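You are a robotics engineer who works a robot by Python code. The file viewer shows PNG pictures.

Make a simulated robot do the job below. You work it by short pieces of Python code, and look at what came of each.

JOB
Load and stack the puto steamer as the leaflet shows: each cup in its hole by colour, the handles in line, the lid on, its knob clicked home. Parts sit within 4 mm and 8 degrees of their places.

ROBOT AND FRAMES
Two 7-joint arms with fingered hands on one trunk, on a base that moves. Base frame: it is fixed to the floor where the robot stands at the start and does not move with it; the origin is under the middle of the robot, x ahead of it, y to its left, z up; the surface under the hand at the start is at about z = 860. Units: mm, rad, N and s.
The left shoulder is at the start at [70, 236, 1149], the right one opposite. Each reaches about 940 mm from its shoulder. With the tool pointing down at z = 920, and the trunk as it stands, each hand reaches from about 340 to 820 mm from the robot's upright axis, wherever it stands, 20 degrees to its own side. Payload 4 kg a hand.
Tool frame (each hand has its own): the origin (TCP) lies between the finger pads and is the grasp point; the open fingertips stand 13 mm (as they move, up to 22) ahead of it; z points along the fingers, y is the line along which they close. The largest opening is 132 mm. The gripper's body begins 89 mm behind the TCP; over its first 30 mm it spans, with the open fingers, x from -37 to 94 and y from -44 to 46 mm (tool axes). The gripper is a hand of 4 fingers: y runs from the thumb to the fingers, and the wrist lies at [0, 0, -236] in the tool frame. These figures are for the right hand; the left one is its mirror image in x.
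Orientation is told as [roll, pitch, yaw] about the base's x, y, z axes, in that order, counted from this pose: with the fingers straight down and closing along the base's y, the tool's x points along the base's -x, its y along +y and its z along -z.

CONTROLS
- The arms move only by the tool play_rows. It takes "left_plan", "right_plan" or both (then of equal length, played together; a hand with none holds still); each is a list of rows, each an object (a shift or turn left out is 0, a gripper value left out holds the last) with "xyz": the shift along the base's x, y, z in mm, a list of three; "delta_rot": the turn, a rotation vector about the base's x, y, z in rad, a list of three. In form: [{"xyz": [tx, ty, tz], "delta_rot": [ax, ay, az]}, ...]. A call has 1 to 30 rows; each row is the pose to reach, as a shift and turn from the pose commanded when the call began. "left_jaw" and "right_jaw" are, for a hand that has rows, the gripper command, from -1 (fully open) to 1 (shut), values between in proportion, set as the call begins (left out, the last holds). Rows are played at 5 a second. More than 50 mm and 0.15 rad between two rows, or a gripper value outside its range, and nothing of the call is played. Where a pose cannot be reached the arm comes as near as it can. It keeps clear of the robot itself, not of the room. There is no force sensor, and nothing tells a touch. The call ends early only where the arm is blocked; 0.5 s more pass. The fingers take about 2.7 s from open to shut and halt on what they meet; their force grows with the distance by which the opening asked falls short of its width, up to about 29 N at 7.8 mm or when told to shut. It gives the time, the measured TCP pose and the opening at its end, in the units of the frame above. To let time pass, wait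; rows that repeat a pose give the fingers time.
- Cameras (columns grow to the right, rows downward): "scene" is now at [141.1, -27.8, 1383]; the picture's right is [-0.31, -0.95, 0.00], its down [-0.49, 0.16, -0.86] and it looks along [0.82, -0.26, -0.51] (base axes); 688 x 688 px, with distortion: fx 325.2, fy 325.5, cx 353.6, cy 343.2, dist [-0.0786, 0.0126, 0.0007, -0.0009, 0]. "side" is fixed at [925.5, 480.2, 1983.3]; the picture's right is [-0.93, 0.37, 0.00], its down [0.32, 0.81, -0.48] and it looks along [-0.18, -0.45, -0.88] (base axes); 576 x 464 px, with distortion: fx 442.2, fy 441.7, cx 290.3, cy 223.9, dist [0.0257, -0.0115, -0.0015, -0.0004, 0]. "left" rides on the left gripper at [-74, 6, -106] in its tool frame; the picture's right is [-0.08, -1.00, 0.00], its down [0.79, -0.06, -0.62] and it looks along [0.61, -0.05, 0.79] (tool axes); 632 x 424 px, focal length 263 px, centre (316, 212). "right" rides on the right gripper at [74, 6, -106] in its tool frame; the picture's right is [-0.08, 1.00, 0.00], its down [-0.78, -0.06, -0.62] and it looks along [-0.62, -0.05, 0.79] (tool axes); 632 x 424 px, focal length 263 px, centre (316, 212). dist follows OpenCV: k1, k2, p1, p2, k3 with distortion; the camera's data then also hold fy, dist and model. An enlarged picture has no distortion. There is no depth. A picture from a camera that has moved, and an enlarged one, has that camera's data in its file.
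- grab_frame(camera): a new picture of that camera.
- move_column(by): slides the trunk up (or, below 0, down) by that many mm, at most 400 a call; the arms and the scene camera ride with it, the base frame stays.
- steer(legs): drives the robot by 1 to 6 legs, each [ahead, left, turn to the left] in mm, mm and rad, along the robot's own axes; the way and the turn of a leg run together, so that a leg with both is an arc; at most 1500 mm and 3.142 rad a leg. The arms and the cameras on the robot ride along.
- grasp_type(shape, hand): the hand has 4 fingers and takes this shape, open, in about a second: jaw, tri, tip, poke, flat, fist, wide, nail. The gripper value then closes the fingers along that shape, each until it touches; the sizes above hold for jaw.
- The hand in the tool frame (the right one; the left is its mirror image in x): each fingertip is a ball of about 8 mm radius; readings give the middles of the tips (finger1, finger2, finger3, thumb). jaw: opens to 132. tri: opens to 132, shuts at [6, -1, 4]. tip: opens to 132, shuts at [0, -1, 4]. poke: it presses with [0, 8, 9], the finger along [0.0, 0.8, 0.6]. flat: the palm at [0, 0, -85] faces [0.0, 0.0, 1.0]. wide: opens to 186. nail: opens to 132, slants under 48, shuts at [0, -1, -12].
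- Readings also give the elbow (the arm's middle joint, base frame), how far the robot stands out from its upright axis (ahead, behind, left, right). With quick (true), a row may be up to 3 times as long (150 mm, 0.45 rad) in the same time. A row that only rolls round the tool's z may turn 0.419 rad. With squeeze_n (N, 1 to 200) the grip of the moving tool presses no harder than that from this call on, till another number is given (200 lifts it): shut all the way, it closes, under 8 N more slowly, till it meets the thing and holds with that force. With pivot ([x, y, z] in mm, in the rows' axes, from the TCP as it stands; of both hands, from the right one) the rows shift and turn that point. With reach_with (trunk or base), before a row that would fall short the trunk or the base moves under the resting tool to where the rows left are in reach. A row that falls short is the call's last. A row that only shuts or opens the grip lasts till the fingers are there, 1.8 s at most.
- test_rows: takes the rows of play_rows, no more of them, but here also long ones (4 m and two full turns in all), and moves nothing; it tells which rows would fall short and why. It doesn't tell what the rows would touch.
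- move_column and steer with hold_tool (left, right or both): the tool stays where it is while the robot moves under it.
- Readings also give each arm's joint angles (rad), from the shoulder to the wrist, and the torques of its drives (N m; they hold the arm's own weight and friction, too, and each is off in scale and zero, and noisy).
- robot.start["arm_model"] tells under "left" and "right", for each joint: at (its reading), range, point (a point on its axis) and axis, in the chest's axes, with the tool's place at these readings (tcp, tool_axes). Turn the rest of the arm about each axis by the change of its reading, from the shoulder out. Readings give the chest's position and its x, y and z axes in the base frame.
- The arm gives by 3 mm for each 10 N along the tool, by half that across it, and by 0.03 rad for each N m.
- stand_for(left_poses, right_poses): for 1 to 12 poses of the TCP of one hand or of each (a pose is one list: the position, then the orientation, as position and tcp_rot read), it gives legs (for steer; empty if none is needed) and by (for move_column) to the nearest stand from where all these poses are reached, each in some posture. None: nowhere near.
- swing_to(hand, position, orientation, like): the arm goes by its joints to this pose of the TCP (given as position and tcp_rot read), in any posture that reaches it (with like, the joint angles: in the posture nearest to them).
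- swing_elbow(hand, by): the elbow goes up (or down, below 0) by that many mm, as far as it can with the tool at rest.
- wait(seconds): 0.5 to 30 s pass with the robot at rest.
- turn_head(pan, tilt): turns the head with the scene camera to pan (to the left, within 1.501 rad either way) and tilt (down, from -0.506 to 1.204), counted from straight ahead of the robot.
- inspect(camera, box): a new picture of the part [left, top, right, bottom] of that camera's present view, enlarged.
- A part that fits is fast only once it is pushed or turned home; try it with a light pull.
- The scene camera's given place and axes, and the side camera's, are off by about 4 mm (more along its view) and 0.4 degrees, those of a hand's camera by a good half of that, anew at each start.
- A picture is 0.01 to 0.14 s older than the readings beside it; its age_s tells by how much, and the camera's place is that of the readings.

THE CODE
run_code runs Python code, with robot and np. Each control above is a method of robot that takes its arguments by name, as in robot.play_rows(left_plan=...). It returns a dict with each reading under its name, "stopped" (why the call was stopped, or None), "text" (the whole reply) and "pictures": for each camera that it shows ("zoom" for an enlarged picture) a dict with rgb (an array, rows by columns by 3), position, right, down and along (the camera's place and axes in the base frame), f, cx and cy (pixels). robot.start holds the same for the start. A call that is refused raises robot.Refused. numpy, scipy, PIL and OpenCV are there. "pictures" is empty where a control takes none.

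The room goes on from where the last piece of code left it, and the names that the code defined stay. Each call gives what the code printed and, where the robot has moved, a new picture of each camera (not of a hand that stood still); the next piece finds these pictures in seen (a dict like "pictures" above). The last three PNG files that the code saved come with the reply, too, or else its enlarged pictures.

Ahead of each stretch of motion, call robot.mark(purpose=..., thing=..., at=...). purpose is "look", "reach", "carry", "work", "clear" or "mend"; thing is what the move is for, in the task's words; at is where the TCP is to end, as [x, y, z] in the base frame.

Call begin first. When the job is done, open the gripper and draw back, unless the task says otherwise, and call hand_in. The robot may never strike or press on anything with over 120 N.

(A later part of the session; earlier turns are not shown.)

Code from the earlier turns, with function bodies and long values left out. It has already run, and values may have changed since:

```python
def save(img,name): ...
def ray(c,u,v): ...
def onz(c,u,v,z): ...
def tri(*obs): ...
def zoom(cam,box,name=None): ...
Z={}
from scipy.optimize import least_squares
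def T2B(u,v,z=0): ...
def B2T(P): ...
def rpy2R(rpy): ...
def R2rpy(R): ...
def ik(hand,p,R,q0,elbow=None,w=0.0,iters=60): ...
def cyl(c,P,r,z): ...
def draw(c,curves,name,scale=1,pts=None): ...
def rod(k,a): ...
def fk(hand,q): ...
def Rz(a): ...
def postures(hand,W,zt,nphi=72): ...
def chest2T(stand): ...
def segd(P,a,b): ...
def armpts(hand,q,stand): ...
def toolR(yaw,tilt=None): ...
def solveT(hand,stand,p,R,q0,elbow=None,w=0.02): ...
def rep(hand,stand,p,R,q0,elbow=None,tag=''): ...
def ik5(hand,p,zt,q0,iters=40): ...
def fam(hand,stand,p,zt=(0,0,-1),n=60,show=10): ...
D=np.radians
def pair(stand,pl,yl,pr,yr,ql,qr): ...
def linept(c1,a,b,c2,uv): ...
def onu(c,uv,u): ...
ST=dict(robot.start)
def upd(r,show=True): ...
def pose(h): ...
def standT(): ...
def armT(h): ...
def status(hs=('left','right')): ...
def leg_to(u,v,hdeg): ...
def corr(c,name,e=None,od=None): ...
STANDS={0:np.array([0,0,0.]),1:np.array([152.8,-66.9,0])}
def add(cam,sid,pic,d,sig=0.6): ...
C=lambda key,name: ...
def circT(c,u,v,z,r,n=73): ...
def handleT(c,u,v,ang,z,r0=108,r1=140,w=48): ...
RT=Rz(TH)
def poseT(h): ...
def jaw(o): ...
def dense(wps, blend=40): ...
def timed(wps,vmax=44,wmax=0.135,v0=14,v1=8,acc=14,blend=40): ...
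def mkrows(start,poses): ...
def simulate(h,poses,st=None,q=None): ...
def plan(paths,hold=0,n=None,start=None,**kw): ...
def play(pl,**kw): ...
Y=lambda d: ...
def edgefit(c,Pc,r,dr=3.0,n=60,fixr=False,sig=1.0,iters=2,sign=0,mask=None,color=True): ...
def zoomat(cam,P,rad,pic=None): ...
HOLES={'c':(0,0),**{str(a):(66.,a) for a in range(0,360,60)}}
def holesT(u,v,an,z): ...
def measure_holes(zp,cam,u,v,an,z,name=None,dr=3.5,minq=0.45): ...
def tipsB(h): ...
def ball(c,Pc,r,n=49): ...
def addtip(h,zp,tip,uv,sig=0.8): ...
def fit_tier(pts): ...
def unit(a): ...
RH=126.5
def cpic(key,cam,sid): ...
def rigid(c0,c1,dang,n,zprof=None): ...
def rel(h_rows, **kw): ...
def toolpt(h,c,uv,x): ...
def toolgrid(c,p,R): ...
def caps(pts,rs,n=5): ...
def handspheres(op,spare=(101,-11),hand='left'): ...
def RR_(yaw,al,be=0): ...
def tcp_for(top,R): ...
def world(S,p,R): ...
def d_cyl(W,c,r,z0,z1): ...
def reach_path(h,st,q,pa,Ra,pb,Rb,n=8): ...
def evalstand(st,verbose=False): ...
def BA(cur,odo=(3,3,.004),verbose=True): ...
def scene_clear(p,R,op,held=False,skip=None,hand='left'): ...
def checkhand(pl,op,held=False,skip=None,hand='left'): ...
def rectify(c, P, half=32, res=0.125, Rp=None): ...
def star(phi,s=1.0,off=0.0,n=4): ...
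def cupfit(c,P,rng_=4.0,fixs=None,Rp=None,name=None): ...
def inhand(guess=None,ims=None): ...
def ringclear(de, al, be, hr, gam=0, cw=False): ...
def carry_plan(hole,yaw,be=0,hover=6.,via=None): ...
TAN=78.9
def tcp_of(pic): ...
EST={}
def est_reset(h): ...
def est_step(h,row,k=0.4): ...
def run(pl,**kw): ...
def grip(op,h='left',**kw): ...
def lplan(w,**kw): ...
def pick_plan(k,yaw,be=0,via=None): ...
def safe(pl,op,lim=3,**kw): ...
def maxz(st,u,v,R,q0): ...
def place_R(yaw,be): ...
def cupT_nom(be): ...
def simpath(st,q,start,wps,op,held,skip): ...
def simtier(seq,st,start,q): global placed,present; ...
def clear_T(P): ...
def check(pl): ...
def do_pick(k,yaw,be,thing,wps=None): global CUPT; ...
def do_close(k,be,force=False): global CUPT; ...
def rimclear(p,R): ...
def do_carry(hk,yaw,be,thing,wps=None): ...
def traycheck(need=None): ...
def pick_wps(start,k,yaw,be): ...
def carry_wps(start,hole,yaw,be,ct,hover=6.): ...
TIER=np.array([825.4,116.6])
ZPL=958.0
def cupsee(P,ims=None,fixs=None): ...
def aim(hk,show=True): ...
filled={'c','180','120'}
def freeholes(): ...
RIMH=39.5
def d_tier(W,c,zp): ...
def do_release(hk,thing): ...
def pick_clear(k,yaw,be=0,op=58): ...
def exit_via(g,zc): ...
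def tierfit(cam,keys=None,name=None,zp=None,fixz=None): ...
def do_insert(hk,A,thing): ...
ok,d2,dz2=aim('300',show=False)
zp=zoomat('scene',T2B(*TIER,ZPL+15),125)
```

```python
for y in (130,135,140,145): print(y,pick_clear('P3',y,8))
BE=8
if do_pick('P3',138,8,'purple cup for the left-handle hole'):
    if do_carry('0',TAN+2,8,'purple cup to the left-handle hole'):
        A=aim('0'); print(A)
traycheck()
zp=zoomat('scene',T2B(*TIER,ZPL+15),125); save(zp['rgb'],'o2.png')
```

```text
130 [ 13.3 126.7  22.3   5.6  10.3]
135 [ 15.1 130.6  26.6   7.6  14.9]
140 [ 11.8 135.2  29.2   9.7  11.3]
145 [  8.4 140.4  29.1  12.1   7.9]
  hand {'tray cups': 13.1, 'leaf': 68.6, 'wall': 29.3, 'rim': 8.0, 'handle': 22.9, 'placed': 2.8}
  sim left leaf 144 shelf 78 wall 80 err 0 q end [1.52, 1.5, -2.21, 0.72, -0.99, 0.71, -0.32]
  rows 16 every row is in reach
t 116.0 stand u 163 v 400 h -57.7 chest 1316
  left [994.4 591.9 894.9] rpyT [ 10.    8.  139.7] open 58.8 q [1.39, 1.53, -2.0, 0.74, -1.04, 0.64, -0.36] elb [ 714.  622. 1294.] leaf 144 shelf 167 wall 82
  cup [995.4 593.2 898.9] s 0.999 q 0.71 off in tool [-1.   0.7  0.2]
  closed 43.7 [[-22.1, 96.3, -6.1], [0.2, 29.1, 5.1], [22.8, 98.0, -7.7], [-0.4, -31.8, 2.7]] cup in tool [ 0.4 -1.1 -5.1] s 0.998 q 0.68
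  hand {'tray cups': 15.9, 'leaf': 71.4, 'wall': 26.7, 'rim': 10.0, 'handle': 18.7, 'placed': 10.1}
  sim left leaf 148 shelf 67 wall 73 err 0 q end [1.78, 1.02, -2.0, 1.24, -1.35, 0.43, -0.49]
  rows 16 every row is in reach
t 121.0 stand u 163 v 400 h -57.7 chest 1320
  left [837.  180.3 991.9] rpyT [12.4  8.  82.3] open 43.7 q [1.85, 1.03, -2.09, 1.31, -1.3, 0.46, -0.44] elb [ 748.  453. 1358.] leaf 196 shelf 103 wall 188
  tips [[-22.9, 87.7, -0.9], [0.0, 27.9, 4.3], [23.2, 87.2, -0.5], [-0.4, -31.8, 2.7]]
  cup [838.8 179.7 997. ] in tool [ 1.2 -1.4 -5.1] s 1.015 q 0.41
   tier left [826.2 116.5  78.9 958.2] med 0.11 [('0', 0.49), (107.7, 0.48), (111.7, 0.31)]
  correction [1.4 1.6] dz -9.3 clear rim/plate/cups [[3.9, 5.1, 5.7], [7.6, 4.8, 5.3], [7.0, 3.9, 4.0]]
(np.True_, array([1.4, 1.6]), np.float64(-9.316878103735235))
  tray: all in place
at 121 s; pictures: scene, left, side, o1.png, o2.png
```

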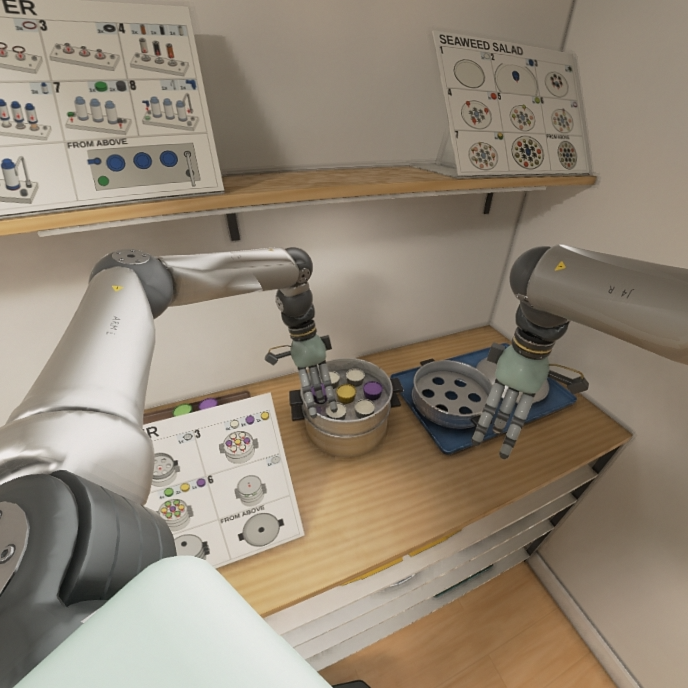

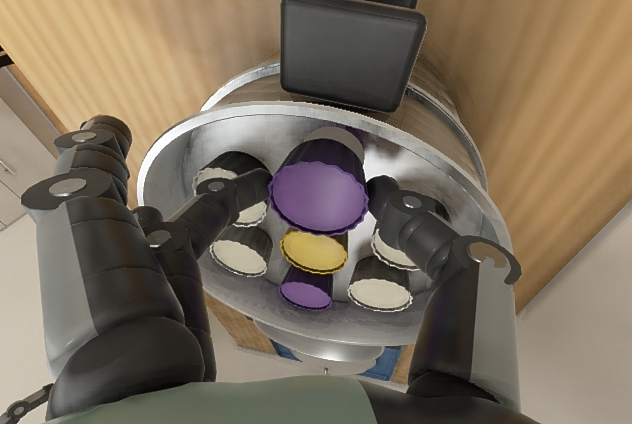

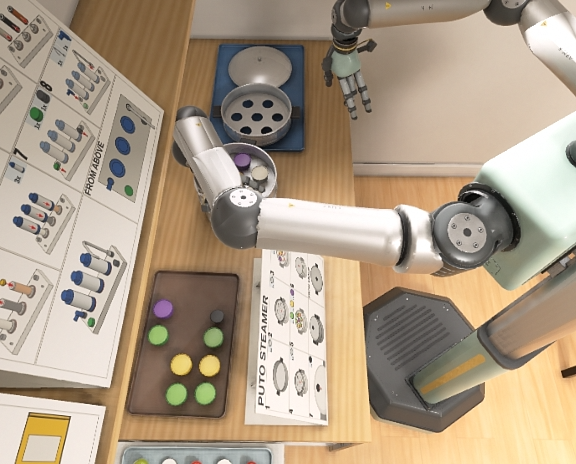

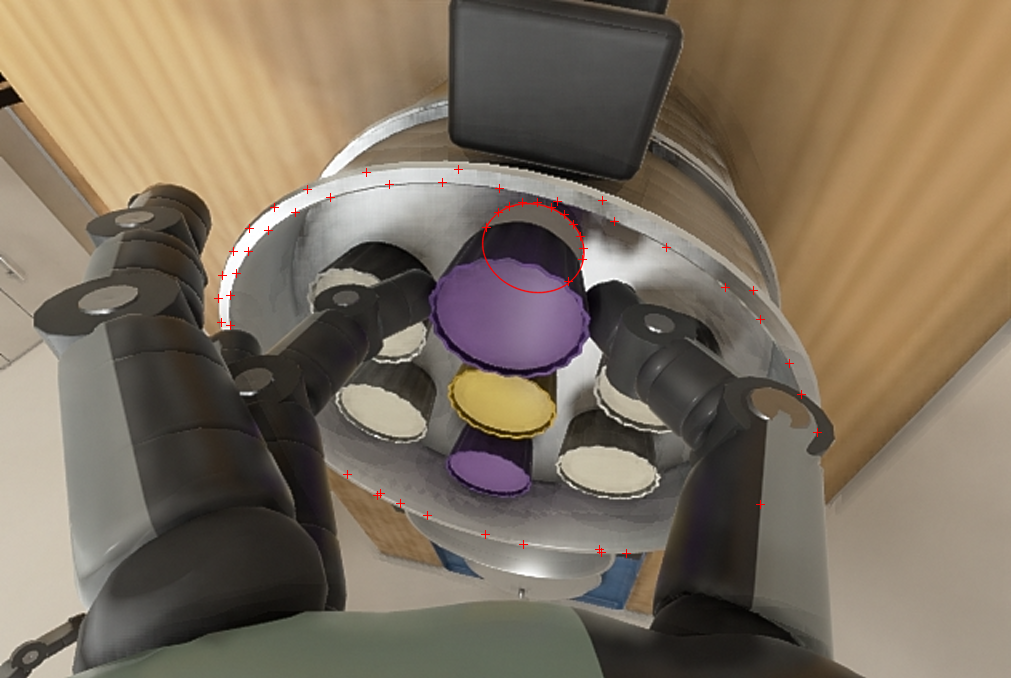

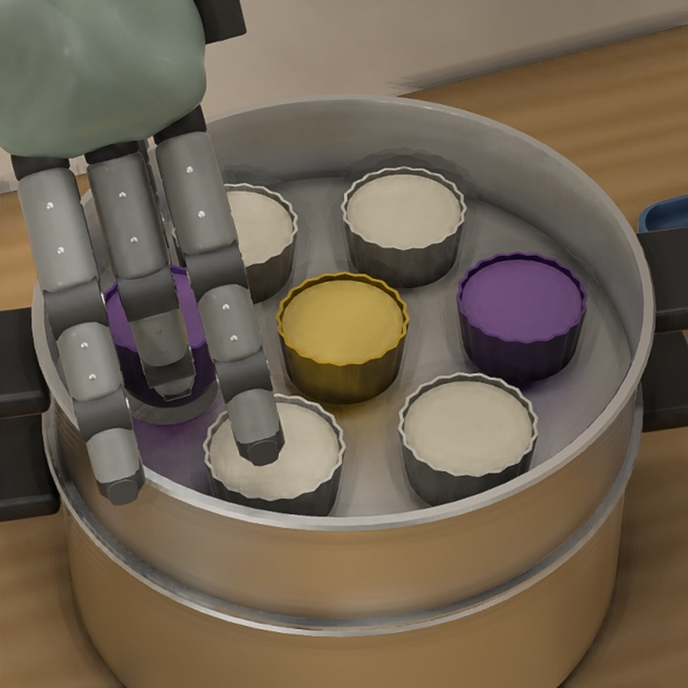

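```python
print(do_insert('0',A,'purple cup'))
zp=zoomat('left',T2B(*TIER,ZPL+15),125); save(zp['rgb'],'o2.png')
```

```text
t 122.8 stand u 163 v 400 h -57.7 chest 1320
  left [837.9 183.1 983.1] rpyT [12.4  8.  82.3] open 43.7 q [1.83, 1.04, -2.09, 1.3, -1.28, 0.46, -0.45] elb [ 749.  453. 1355.] leaf 193 shelf 109 wall 187
  cup [839.7 181.5 989.2] in tool [ 1.3 -0.3 -4.8] s 0.976 q 0.40
   tier left [826.3 115.9  78.9 957.8] med 0.22 [(107.7, 0.35), (111.7, 0.31)]
  correction [ 0.6 -0.9] dz -1.9 clear rim/plate/cups [[3.4, 5.1, 5.5], [7.9, 4.8, 5.1], [6.3, 3.9, 3.8]]
   tier left [826.2 115.9  78.9 958.1] med 0.19 [(107.7, 0.36), (111.7, 0.3)]
  seated: off [ 0.4 -0.7] s 1.006 q 0.37 height off 0.5
True
at 125 s; pictures: scene, left, side, o2.png
```

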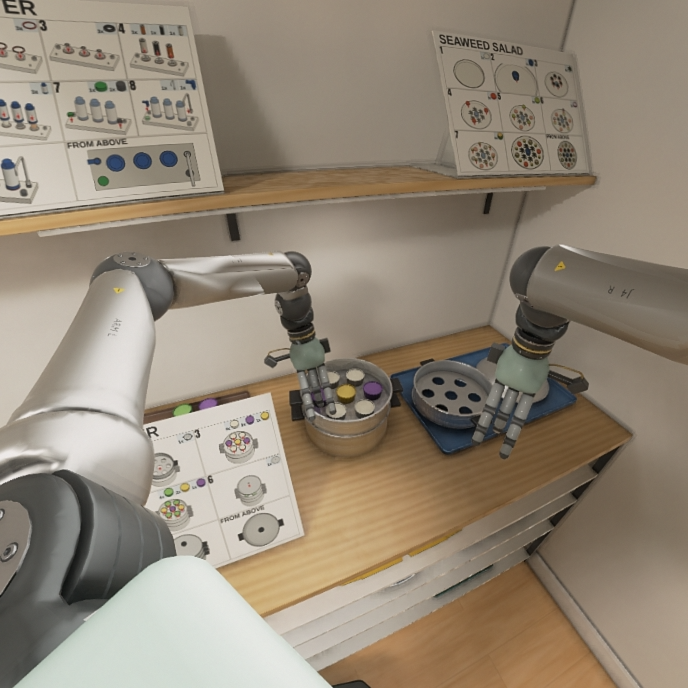

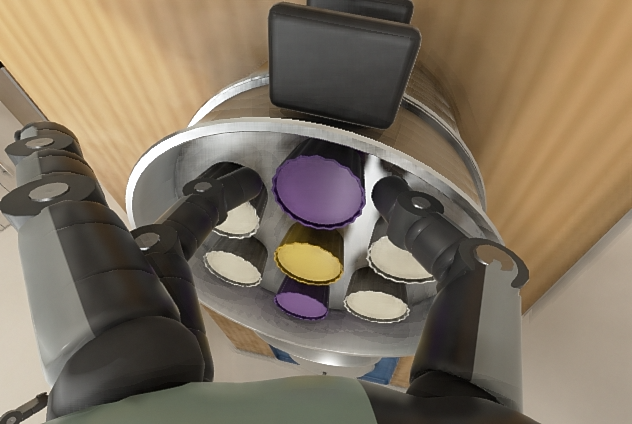

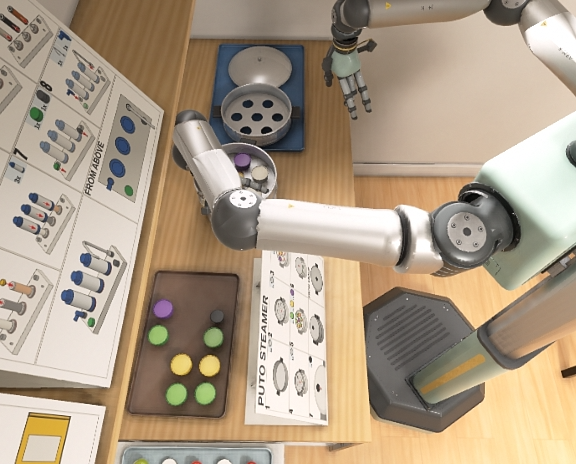

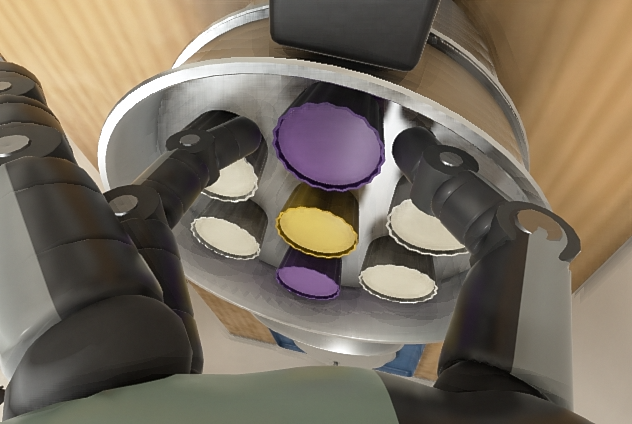

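```python
T2c=np.array([790.5,-191.]); T2a=0.55; SA=(165,-20,-38.)
def ride(p,yaw,sfrom,sto):
    # pose at stand sto that rides to (p,yaw) at stand sfrom
    d=Rz(sto[2]-sfrom[2])@np.r_[np.array(p[:2])-sfrom[:2],0]
    return np.r_[d[:2]+sto[:2],p[2]],yaw+np.degrees(sto[2]-sfrom[2])
sA=np.array([SA[0],SA[1],D(SA[2])]); sB=np.array(standT()[:3])
tl,yl=ride([*(T2c+(RH-15)*unit(T2a)),1025],T2a,sA,sB); tr,yr=ride([*(T2c-RH*unit(T2a)),1025],T2a,sA,sB); print(tl,yl,tr,yr)
est_reset('right'); p,R=EST['left']
pl=plan({'left':[(p+np.r_[-R[:2,2]*20,50],R,22),(tl,Y(yl))],'right':[(tr,Y(yr))]},start=dict(EST),v0=10,v1=10,acc=10)
m=checkhand(pl,58); ok=check(pl)
if ok and min(m.values())>2.5:
    robot.mark(purpose='reach',thing='second tier, by its two handles',at=T2B(*(T2c-RH*unit(T2a)),914).round().tolist())
    r=run(pl,left_jaw=jaw(57),right_jaw=jaw(68)); status()
```

```text
[ 799.3   -8.2 1025. ] -19.164091318315243 [ 574.4   69.9 1025. ] -19.164091318315243
  hand {'tray cups': 99.0, 'leaf': 79.2, 'wall': 139.6, 'rim': 8.0, 'handle': 26.8, 'placed': 3.3}
  sim left leaf 202 shelf 73 wall 182 err 0 q end [1.88, 0.34, -2.46, 0.91, -1.09, 0.7, -1.86]
  sim right leaf 307 shelf 320 wall 497 err 0 q end [1.83, -0.37, -1.94, 1.06, -1.28, 0.44, 0.78]
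  arm gap 144
  rows 17 every row is in reach
t 129.1 stand u 163 v 400 h -57.7 chest 1316
  left [ 800.2   -9.2 1026.8] rpyT [ -0.1   0.  -19. ] open 56.3 q [1.88, 0.39, -2.34, 0.95, -1.19, 0.6, -1.9] elb [ 667.  253. 1396.] leaf 273 shelf 147 wall 280
  right [ 575.2   70.  1025.1] rpyT [  0.1   0.1 -19.2] open 68.1 q [1.85, -0.34, -1.91, 1.14, -1.28, 0.41, 0.82] elb [ 291.   27. 1394.] leaf 308 shelf 323 wall 505
at 129 s; pictures: scene, right, left, side
```

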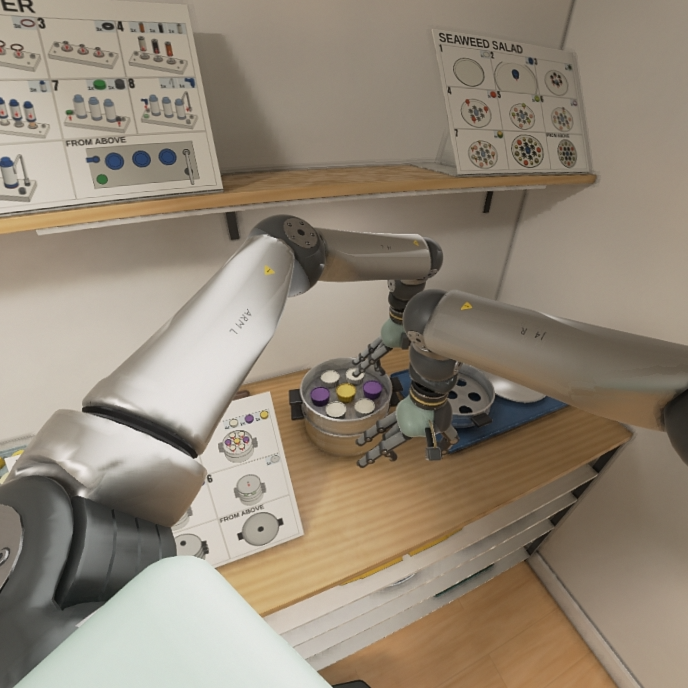

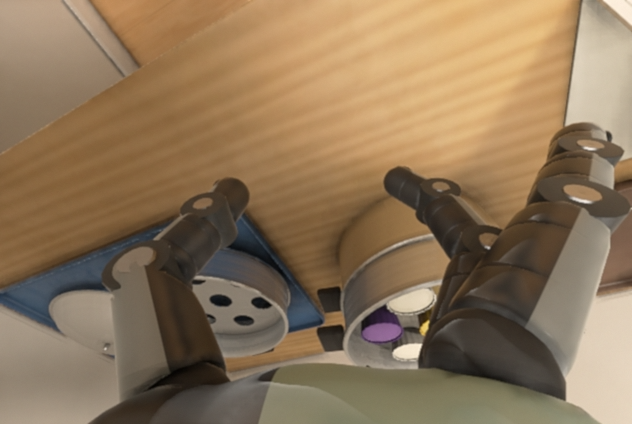

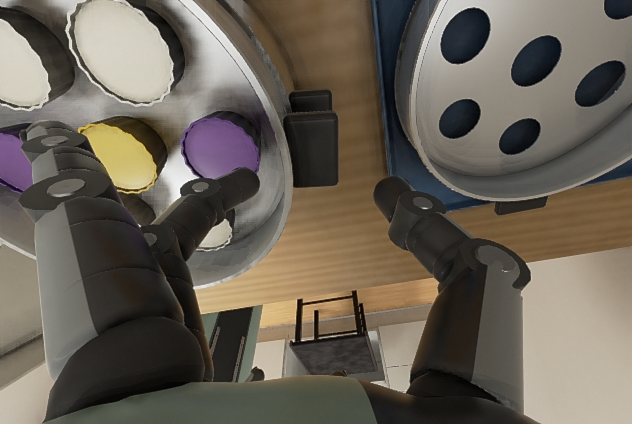

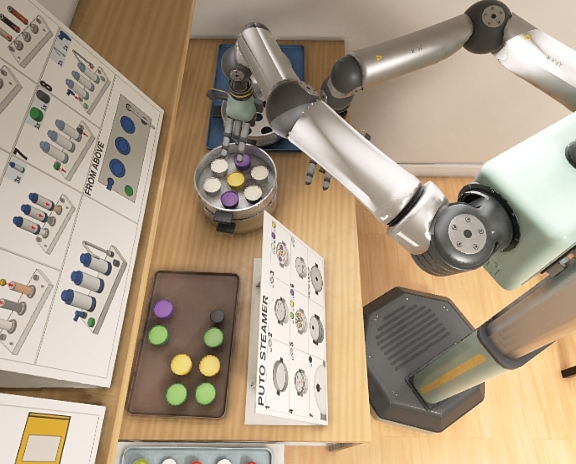

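```python
def audit(cam):
    zp=zoomat(cam,T2B(*TIER,ZPL+20),125); c=corr(zp,cam); x=tierfit(cam,keys=[],zp=zp,fixz=ZPL); H=holesT(*x); out={}
    for k,h in H.items():
        P,s,q=cupfit(c,h+[0,0,23.5],fixs=1.002); out[k]=(P-h)[:2]; print('  ',cam,k,'off',(P-h)[:2],'q %.2f'%q)
    return zp,x
zp,x=audit('side'); save(zp['rgb'],'o1.png'); T1side=x.copy()
zp,x=audit('scene'); save(zp['rgb'],'o2.png')
```

```text
tier side [827.1 114.6  78.9 958. ] med 0.16 [(107.7, 0.51), (111.7, 0.66)]
   side c off [0.9 0.5] q 0.74
   side 0 off [ 0.4 -1.7] q 0.31
   side 60 off [0.9 0.9] q 0.85
   side 120 off [-0.8 -0.3] q 0.92
   side 180 off [ 0.1 -0.4] q 0.29
   side 240 off [-0.4  0.2] q 0.89
   side 300 off [ 1.  -0.4] q 0.88
   tier scene [826.6 115.4  78.9 958. ] med 0.20 [(107.7, 0.55), (111.7, 0.55)]
   scene c off [2.  0.2] q 0.68
   scene 0 off [ 0.7 -1.4] q 0.37
   scene 60 off [1.6 0.7] q 0.84
   scene 120 off [-0.4 -0.7] q 0.86
   scene 180 off [ 0.9 -0.9] q 0.31
   scene 240 off [ 1. -0.] q 0.66
   scene 300 off [ 2.6 -0.5] q 0.85
at 129 s; pictures: o1.png, o2.png
```

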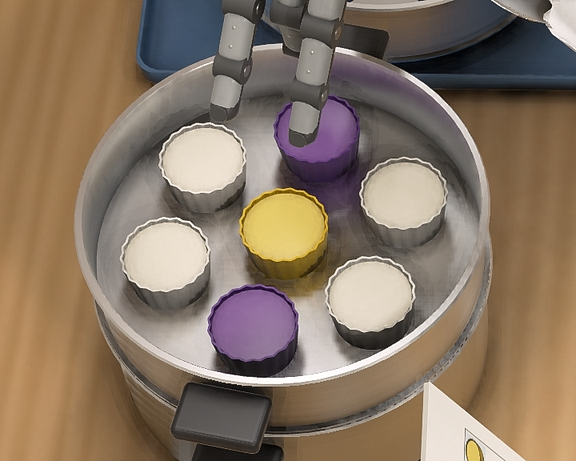

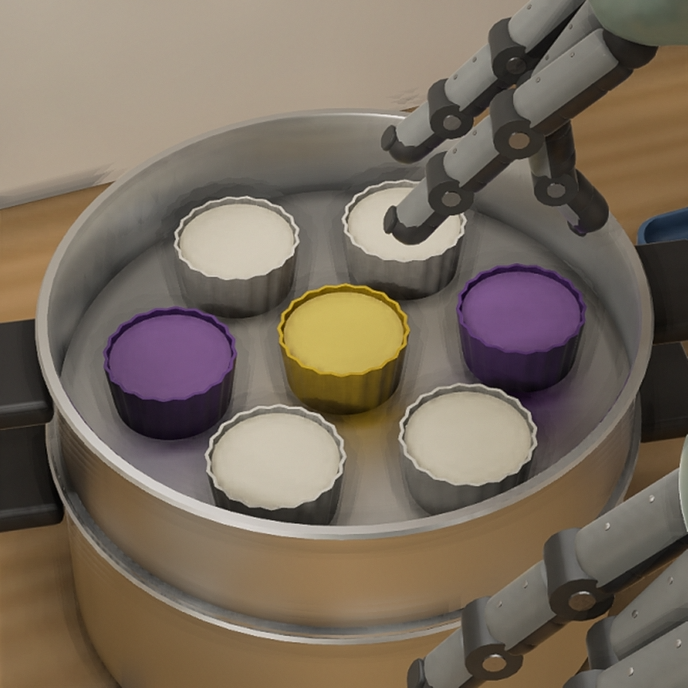

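```python
lg=leg_to(*SA); print(lg)
r=upd(robot.steer(legs=[lg])); status(); est_reset('left'); est_reset('right')
```

```text
[314.73378577680114, -281.7989484116588, 0.3440758025434305]
t 132.2 stand u 167 v -18 h -38.1 chest 1317
  left [ 904.9 -189.2 1025.2] rpyT [0.1 0.1 0.6] open 56.3 q [1.88, 0.39, -2.34, 0.95, -1.19, 0.6, -1.9] elb [ 691.   13. 1397.] leaf 375 shelf 84 wall 176
  right [ 666.5 -190.7 1025.3] rpyT [0.2 0.1 0.5] open 68.1 q [1.85, -0.34, -1.91, 1.14, -1.28, 0.41, 0.82] elb [ 412. -326. 1395.] leaf 509 shelf 244 wall 262
at 132 s; pictures: scene, right, left, side
```

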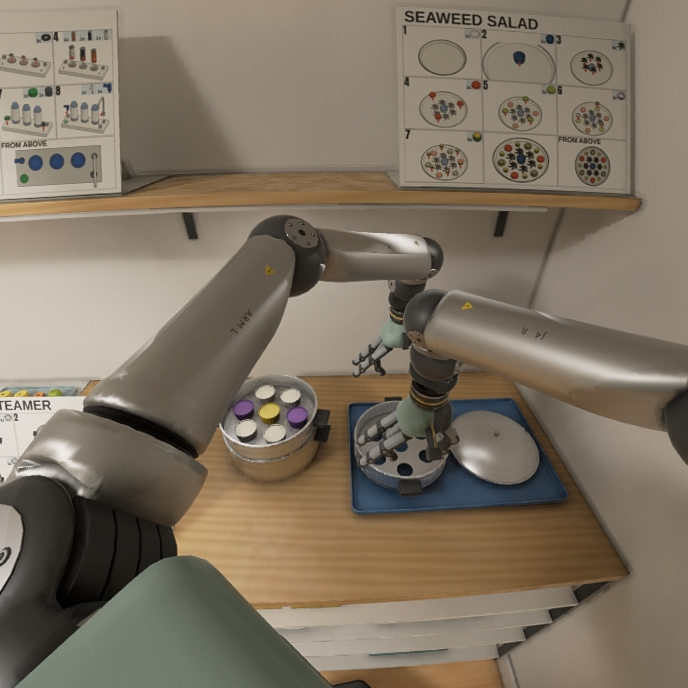

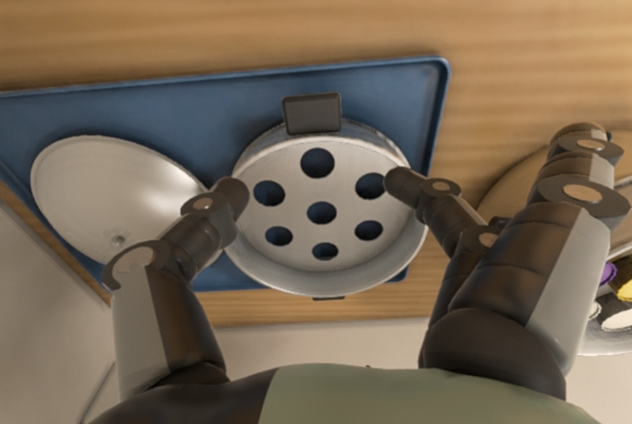

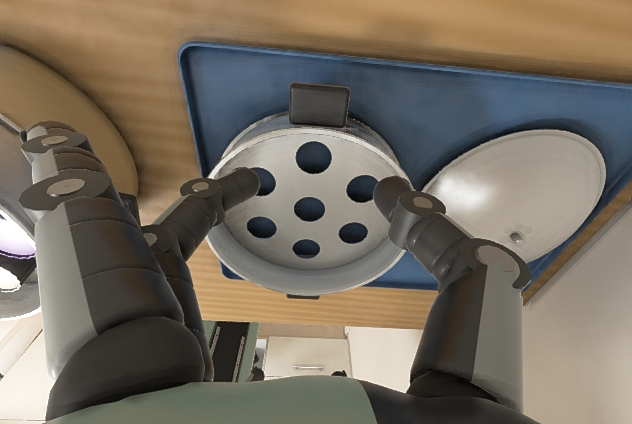

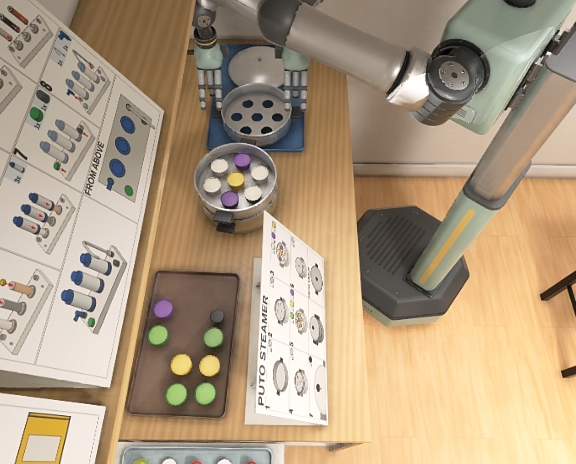

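```python
def with_tier(c,an,z,fn):
    global TIER,TAN,ZPL
    old=(TIER,TAN,ZPL); TIER,TAN,ZPL=np.array(c,float),an,z
    try: return fn()
    finally: TIER,TAN,ZPL=old
XS={}
for cam in ('left','right','side'):
    zp=zoomat(cam,T2B(*T2c,900),125)
    XS[cam]=with_tier(T2c,T2a,887.5,lambda:tierfit(cam,keys=list(HOLES),zp=zp))
    with_tier(T2c,T2a,887.5,lambda:tierfit(cam,keys=list(HOLES),zp=zp,fixz=887.5))
STANDS[4]=np.array([*ST['robot x, y, heading'][:2],0])
for i,cam in enumerate(('left','right','scene')):
    Z['stud4_'+cam]=zp=zoomat(cam,T2B(792,-427,912),30 if cam!='scene' else 50); save(zp['rgb'],'o%d.png'%(i+1))
Z['lid4_scene']=None
```

```text
tier left [ 789.7 -193.2    0.8  887.5] med 0.17 [('c', 0.76), ('0', 0.83), ('60', 0.61), ('120', 0.6), ('180', 0.78), ('240', 0.85), ('300', 0.67), (107.7, 0.47), (111.7, 0.37)]
   tier left [ 789.7 -193.2    0.8  887.5] med 0.18 [('c', 0.78), ('0', 0.83), ('60', 0.64), ('120', 0.64), ('180', 0.85), ('240', 0.86), ('300', 0.72), (107.7, 0.47), (111.7, 0.44)]
   tier right [ 790.  -193.6    0.2  887.6] med 0.20 [('c', 0.5), ('0', 0.56), ('60', 0.44), ('120', 0.5), ('180', 0.53), ('240', 0.54), ('300', 0.49), (107.7, 0.47), (111.7, 0.37)]
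   tier right [ 790.  -193.6    0.2  887.5] med 0.21 [('c', 0.49), ('0', 0.57), ('60', 0.46), ('120', 0.53), ('180', 0.53), ('240', 0.51), ('300', 0.47), (107.7, 0.47), (111.7, 0.37)]
   tier side [ 792.5 -193.5    0.6  885. ] med 0.16 [('c', 0.97), ('0', 1.0), ('60', 0.81), ('120', 0.69), ('180', 0.99), ('240', 0.94), ('300', 0.76), (107.7, 0.63), (111.7, 0.58)]
   tier side [ 792.2 -191.2    0.6  887.5] med 0.18 [('c', 0.96), ('0', 0.99), ('60', 0.79), ('120', 0.69), ('180', 0.96), ('240', 0.94), ('300', 0.72), (107.7, 0.64), (111.7, 0.74)]
at 132 s; pictures: o1.png, o2.png, o3.png
```

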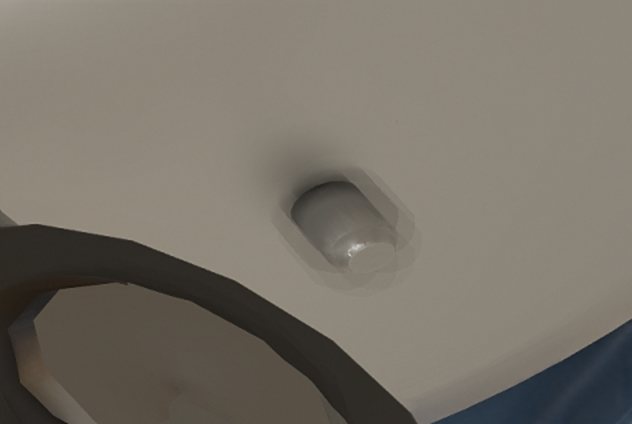

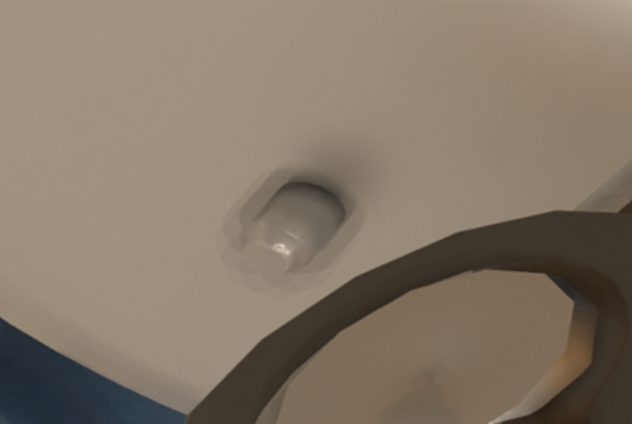

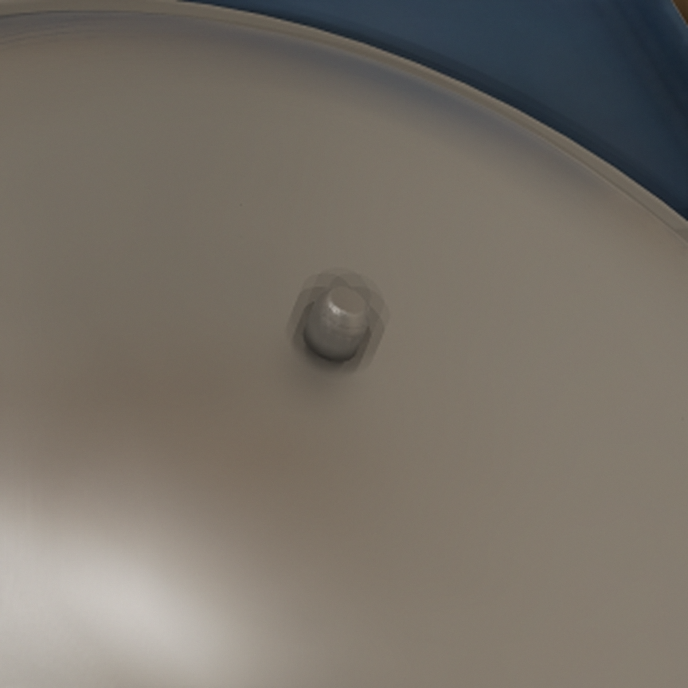

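```python
cs={k:corr(Z['stud4_'+k],k) for k in ('left','right','scene')}
t=tri((cs['left'],371,257),(cs['right'],266,258),(cs['scene'],344,301)); STUDTOP=B2T(t[0]); print('stud top',STUDTOP,t[1])
t=tri((cs['left'],325,205),(cs['right'],311,207),(cs['scene'],337,338)); print('stud base',B2T(t[0]),t[1])
print('dia',np.linalg.norm(onz(cs['scene'],304,330,908)-onz(cs['scene'],370,336,908)))
T2c=np.array([789.85,-193.4]); T2a=0.5
gl=T2c+RH*unit(T2a); gr=T2c-RH*unit(T2a)
pl=plan({'left':[((*gl,965),Y(T2a),35),((*gl,913),Y(T2a))],'right':[((*gr,965),Y(T2a),35),((*gr,913),Y(T2a))]},start=dict(EST),v0=12,v1=4,acc=9)
if check(pl):
    r=run(pl,left_jaw=jaw(66),right_jaw=jaw(66)); status()
    for i,cam in enumerate(('left','right')):
        zp=zoom(cam,[190,110,450,260]); c=corr(zp,cam); a=D(T2a)+(0 if cam=='left' else np.pi)
        draw(c,[handleT(c,*T2c,a,915.5,r1=139,w=46),handleT(c,*T2c,a,905.5,r1=139,w=46)],'o%d.png'%(i+1),scale=1.3)
```

```text
stud top [ 792.8 -427.2  921.5] [0.9, 1.2, 1.7]
stud base [ 792.8 -427.7  911.1] [0.3, 0.6, 0.7]
dia 11.205803851290572
  sim left leaf 363 shelf 100 wall 161 err 0 q end [1.61, 0.27, -2.42, 0.64, -1.02, 0.67, -1.92]
  sim right leaf 489 shelf 248 wall 272 err 0 q end [1.63, -0.4, -2.07, 0.99, -1.15, 0.33, 0.77]
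  arm gap 142
  rows 6 every row is in reach
t 134.3 stand u 167 v -18 h -38.1 chest 1315
  left [ 917.5 -191.9  913.1] rpyT [-0.1  0.   0.6] open 65.3 q [1.61, 0.32, -2.27, 0.69, -1.11, 0.54, -1.98] elb [ 692.  -13. 1308.] leaf 351 shelf 173 wall 162
  right [ 663.2 -193.   914. ] rpyT [0.1 0.1 0.5] open 66.7 q [1.65, -0.36, -2.04, 1.07, -1.16, 0.29, 0.81] elb [ 423. -322. 1324.] leaf 490 shelf 297 wall 266
at 134 s; pictures: scene, right, left, side, o1.png, o2.png
```

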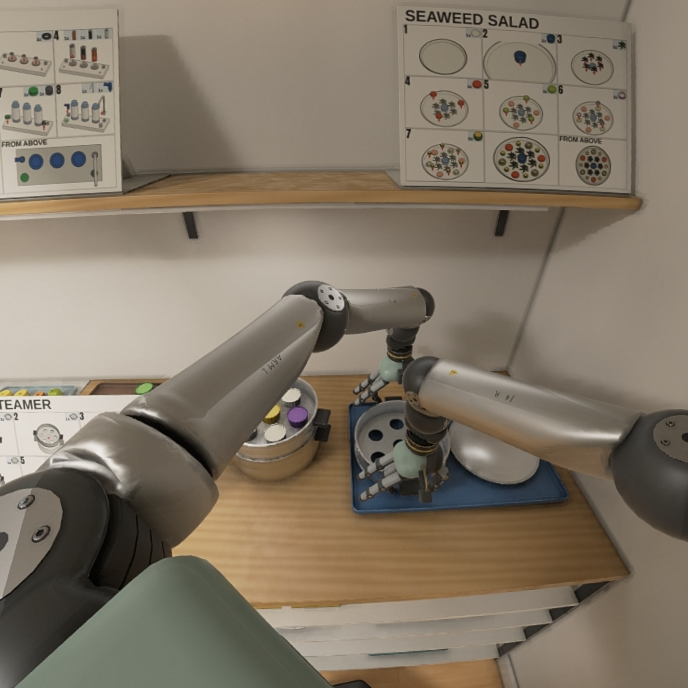

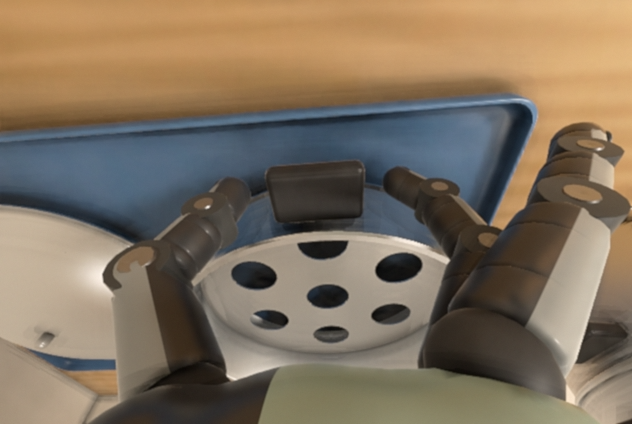

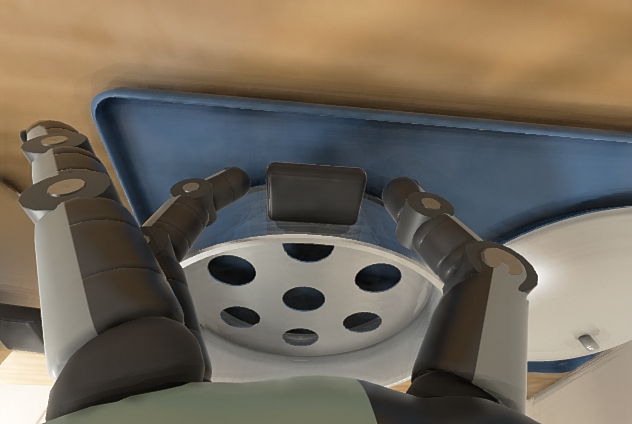

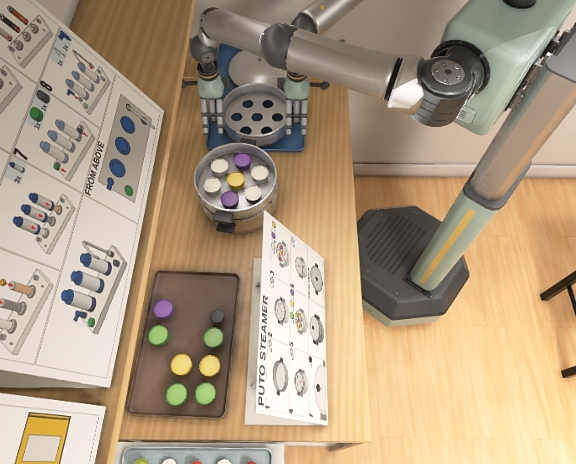

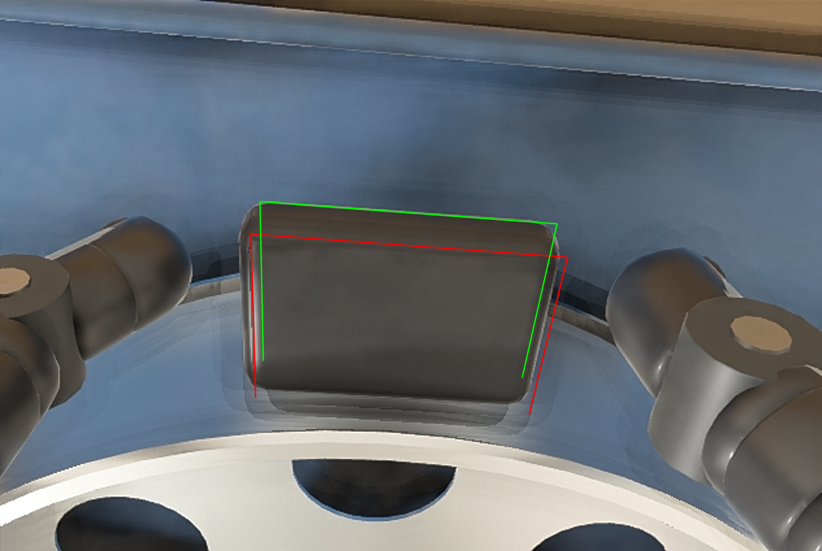

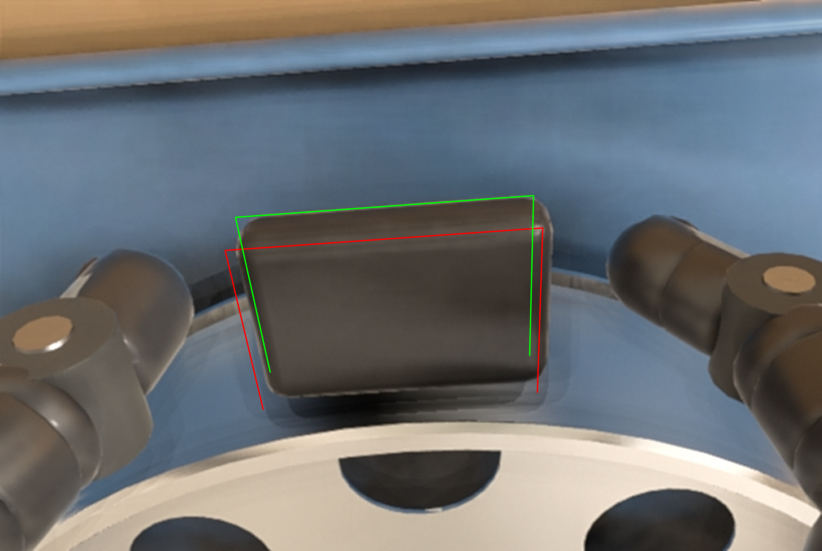

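```python
r=upd(robot.play_rows(left_plan=[{}],right_plan=[{}],left_jaw=1,right_jaw=1,squeeze_n=20)); status(); print(ST['left_fingertips'],ST['right_fingertips'])
if 39<ST['left_opening']<45 and 39<ST['right_opening']<45:
    zs=(3,10,24,46,74,102,124,137,142)
    rows=[{'xyz':[0,0,z]} for z in zs]
    pl={'poses':{h:[(poseT(h)[0]+[0,0,z],poseT(h)[1]) for z in zs] for h in ('left','right')},'rows':{'left_plan':rows,'right_plan':rows}}
    if check(pl):
        robot.mark(purpose='carry',thing='second tier, onto the first',at=T2B(802,-9,1035).round().tolist())
        r=run(pl); status()
```

```text
t 136.2 stand u 167 v -18 h -38.1 chest 1315
  left [ 917.1 -191.7  912.9] rpyT [-0.1  0.   0.6] open 42.9 q [1.61, 0.33, -2.27, 0.7, -1.11, 0.53, -1.98] elb [ 692.  -13. 1308.] leaf 350 shelf 173 wall 163
  right [ 663.2 -192.9  913.7] rpyT [0.1 0.1 0.5] open 43.0 q [1.64, -0.36, -2.04, 1.07, -1.16, 0.29, 0.81] elb [ 423. -322. 1324.] leaf 490 shelf 298 wall 266
[[-22.8, 88.6, -1.6], [0.5, 29.7, 5.3], [22.7, 91.1, -3.5], [0.3, -29.9, 3.2]] [[23.1, 91.2, -3.2], [0.6, 28.6, 4.9], [-23.0, 92.4, -3.0], [-0.3, -30.6, 3.3]]
  sim left leaf 361 shelf 61 wall 160 err 0 q end [1.83, 0.28, -2.36, 0.66, -1.32, 0.71, -2.1]
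  sim right leaf 489 shelf 236 wall 270 err 0 q end [1.9, -0.35, -1.89, 1.08, -1.32, 0.48, 0.77]
  arm gap 131
  rows 9 every row is in reach
t 138.4 stand u 167 v -18 h -38.1 chest 1316
  left [ 915.9 -191.3 1054.6] rpyT [-0.1  0.1  0.6] open 42.9 q [1.87, 0.34, -2.29, 0.78, -1.32, 0.63, -2.05] elb [ 686.   -3. 1394.] leaf 382 shelf 55 wall 163
  right [ 663.3 -193.6 1054. ] rpyT [ 0.1 -0.1  0.6] open 42.7 q [1.93, -0.32, -1.92, 1.19, -1.26, 0.48, 0.85] elb [ 405. -327. 1420.] leaf 519 shelf 242 wall 261
at 138 s; pictures: scene, right, left, side
```

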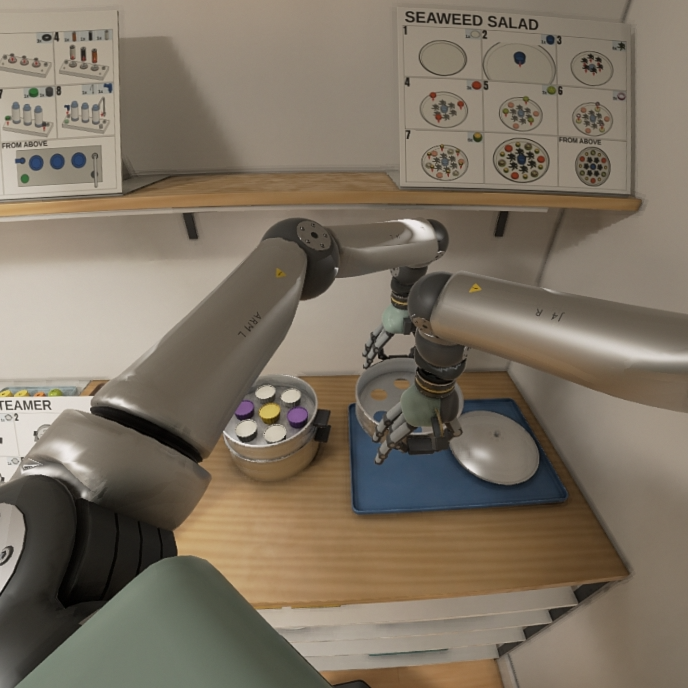

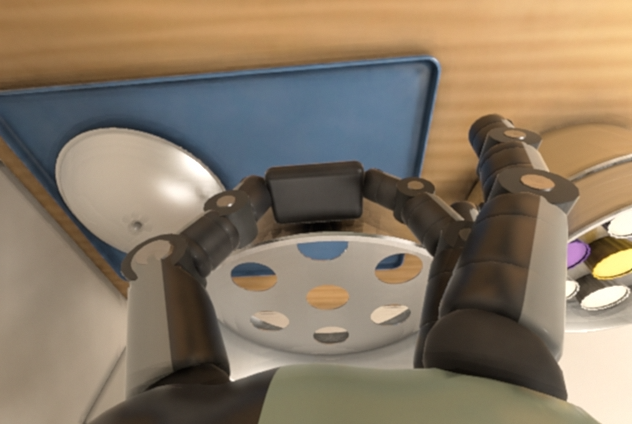

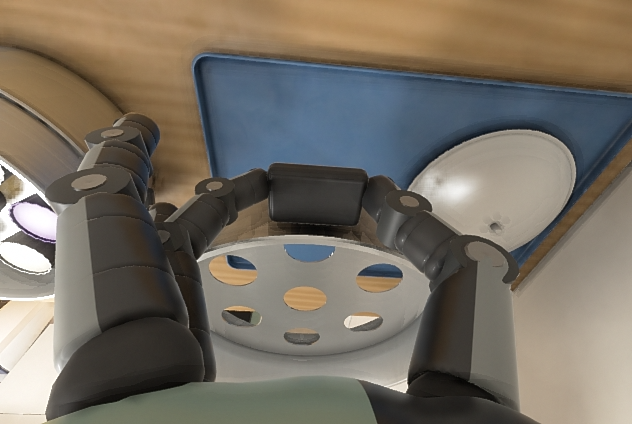

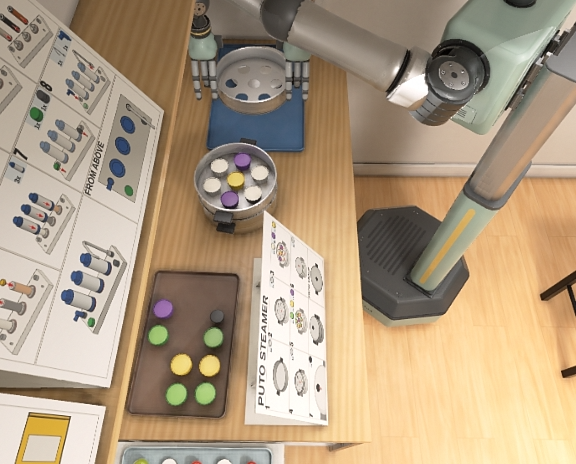

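```python
lg=leg_to(164,25,-14); print(lg)
r=upd(robot.steer(legs=[lg])); status(); est_reset('left'); est_reset('right')
pl_,_=poseT('left'); pr_,_=poseT('right'); mid=(pl_+pr_)/2; ang=np.degrees(np.arctan2(*(pl_-pr_)[[1,0]])); print(mid,ang)
for cam in ('left','right','side','scene'):
    zp=zoomat(cam,T2B(mid[0],mid[1],1040),125)
    XS[cam]=with_tier(mid[:2],ang,1029,lambda:tierfit(cam,keys=list(HOLES),zp=zp,fixz=1029))
    if cam in('side','scene'): save(zp['rgb'],'o_%s.png'%cam)
```

```text
[-22.303361501947435, 37.81094053806252, 0.42095482302206977]
t 140.2 stand u 164 v 24 h -13.8 chest 1316
  left [ 919.6  172.1 1056. ] rpyT [ 0.   0.1 24.8] open 42.7 q [1.87, 0.34, -2.29, 0.78, -1.32, 0.63, -2.05] elb [ 632.  250. 1394.] leaf 264 shelf 54 wall 161
  right [ 690.2   66.5 1053.8] rpyT [ 0.3  0.1 24.8] open 42.7 q [1.93, -0.31, -1.92, 1.19, -1.26, 0.48, 0.85] elb [ 509. -161. 1420.] leaf 285 shelf 221 wall 367
[ 804.9  119.3 1054.9] 24.723521119788842
   tier left [ 805.   117.7   24.9 1029. ] med 0.21 [('c', 0.69), ('0', 0.31), ('60', 0.94), ('120', 0.43), ('180', 0.56), ('240', 0.5), ('300', 0.71), (107.7, 0.32), (111.7, 0.3)]
   tier right [ 805.6  119.6   24.9 1029. ] med 0.21 [('c', 0.78), ('0', 0.46), ('60', 0.65), ('120', 0.78), ('180', 0.5), ('240', 0.79), ('300', 0.61), (107.7, 0.32), (111.7, 0.33)]
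   tier side [ 806.4  118.4   24.8 1029. ] med 0.14 [('c', 1.0), ('0', 0.96), ('60', 0.81), ('120', 0.97), ('180', 1.0), ('240', 0.93), ('300', 0.97), (107.7, 0.57), (111.7, 0.55)]
   tier scene [ 806.9  119.5   24.9 1029. ] med 0.22 [('c', 0.31), ('0', 0.76), ('60', 0.93), ('120', 0.44), ('180', 0.4), ('240', 0.36), ('300', 0.21), (107.7, 0.36), (111.7, 0.44)]
at 140 s; pictures: scene, right, left, side, o_side.png, o_scene.png
```

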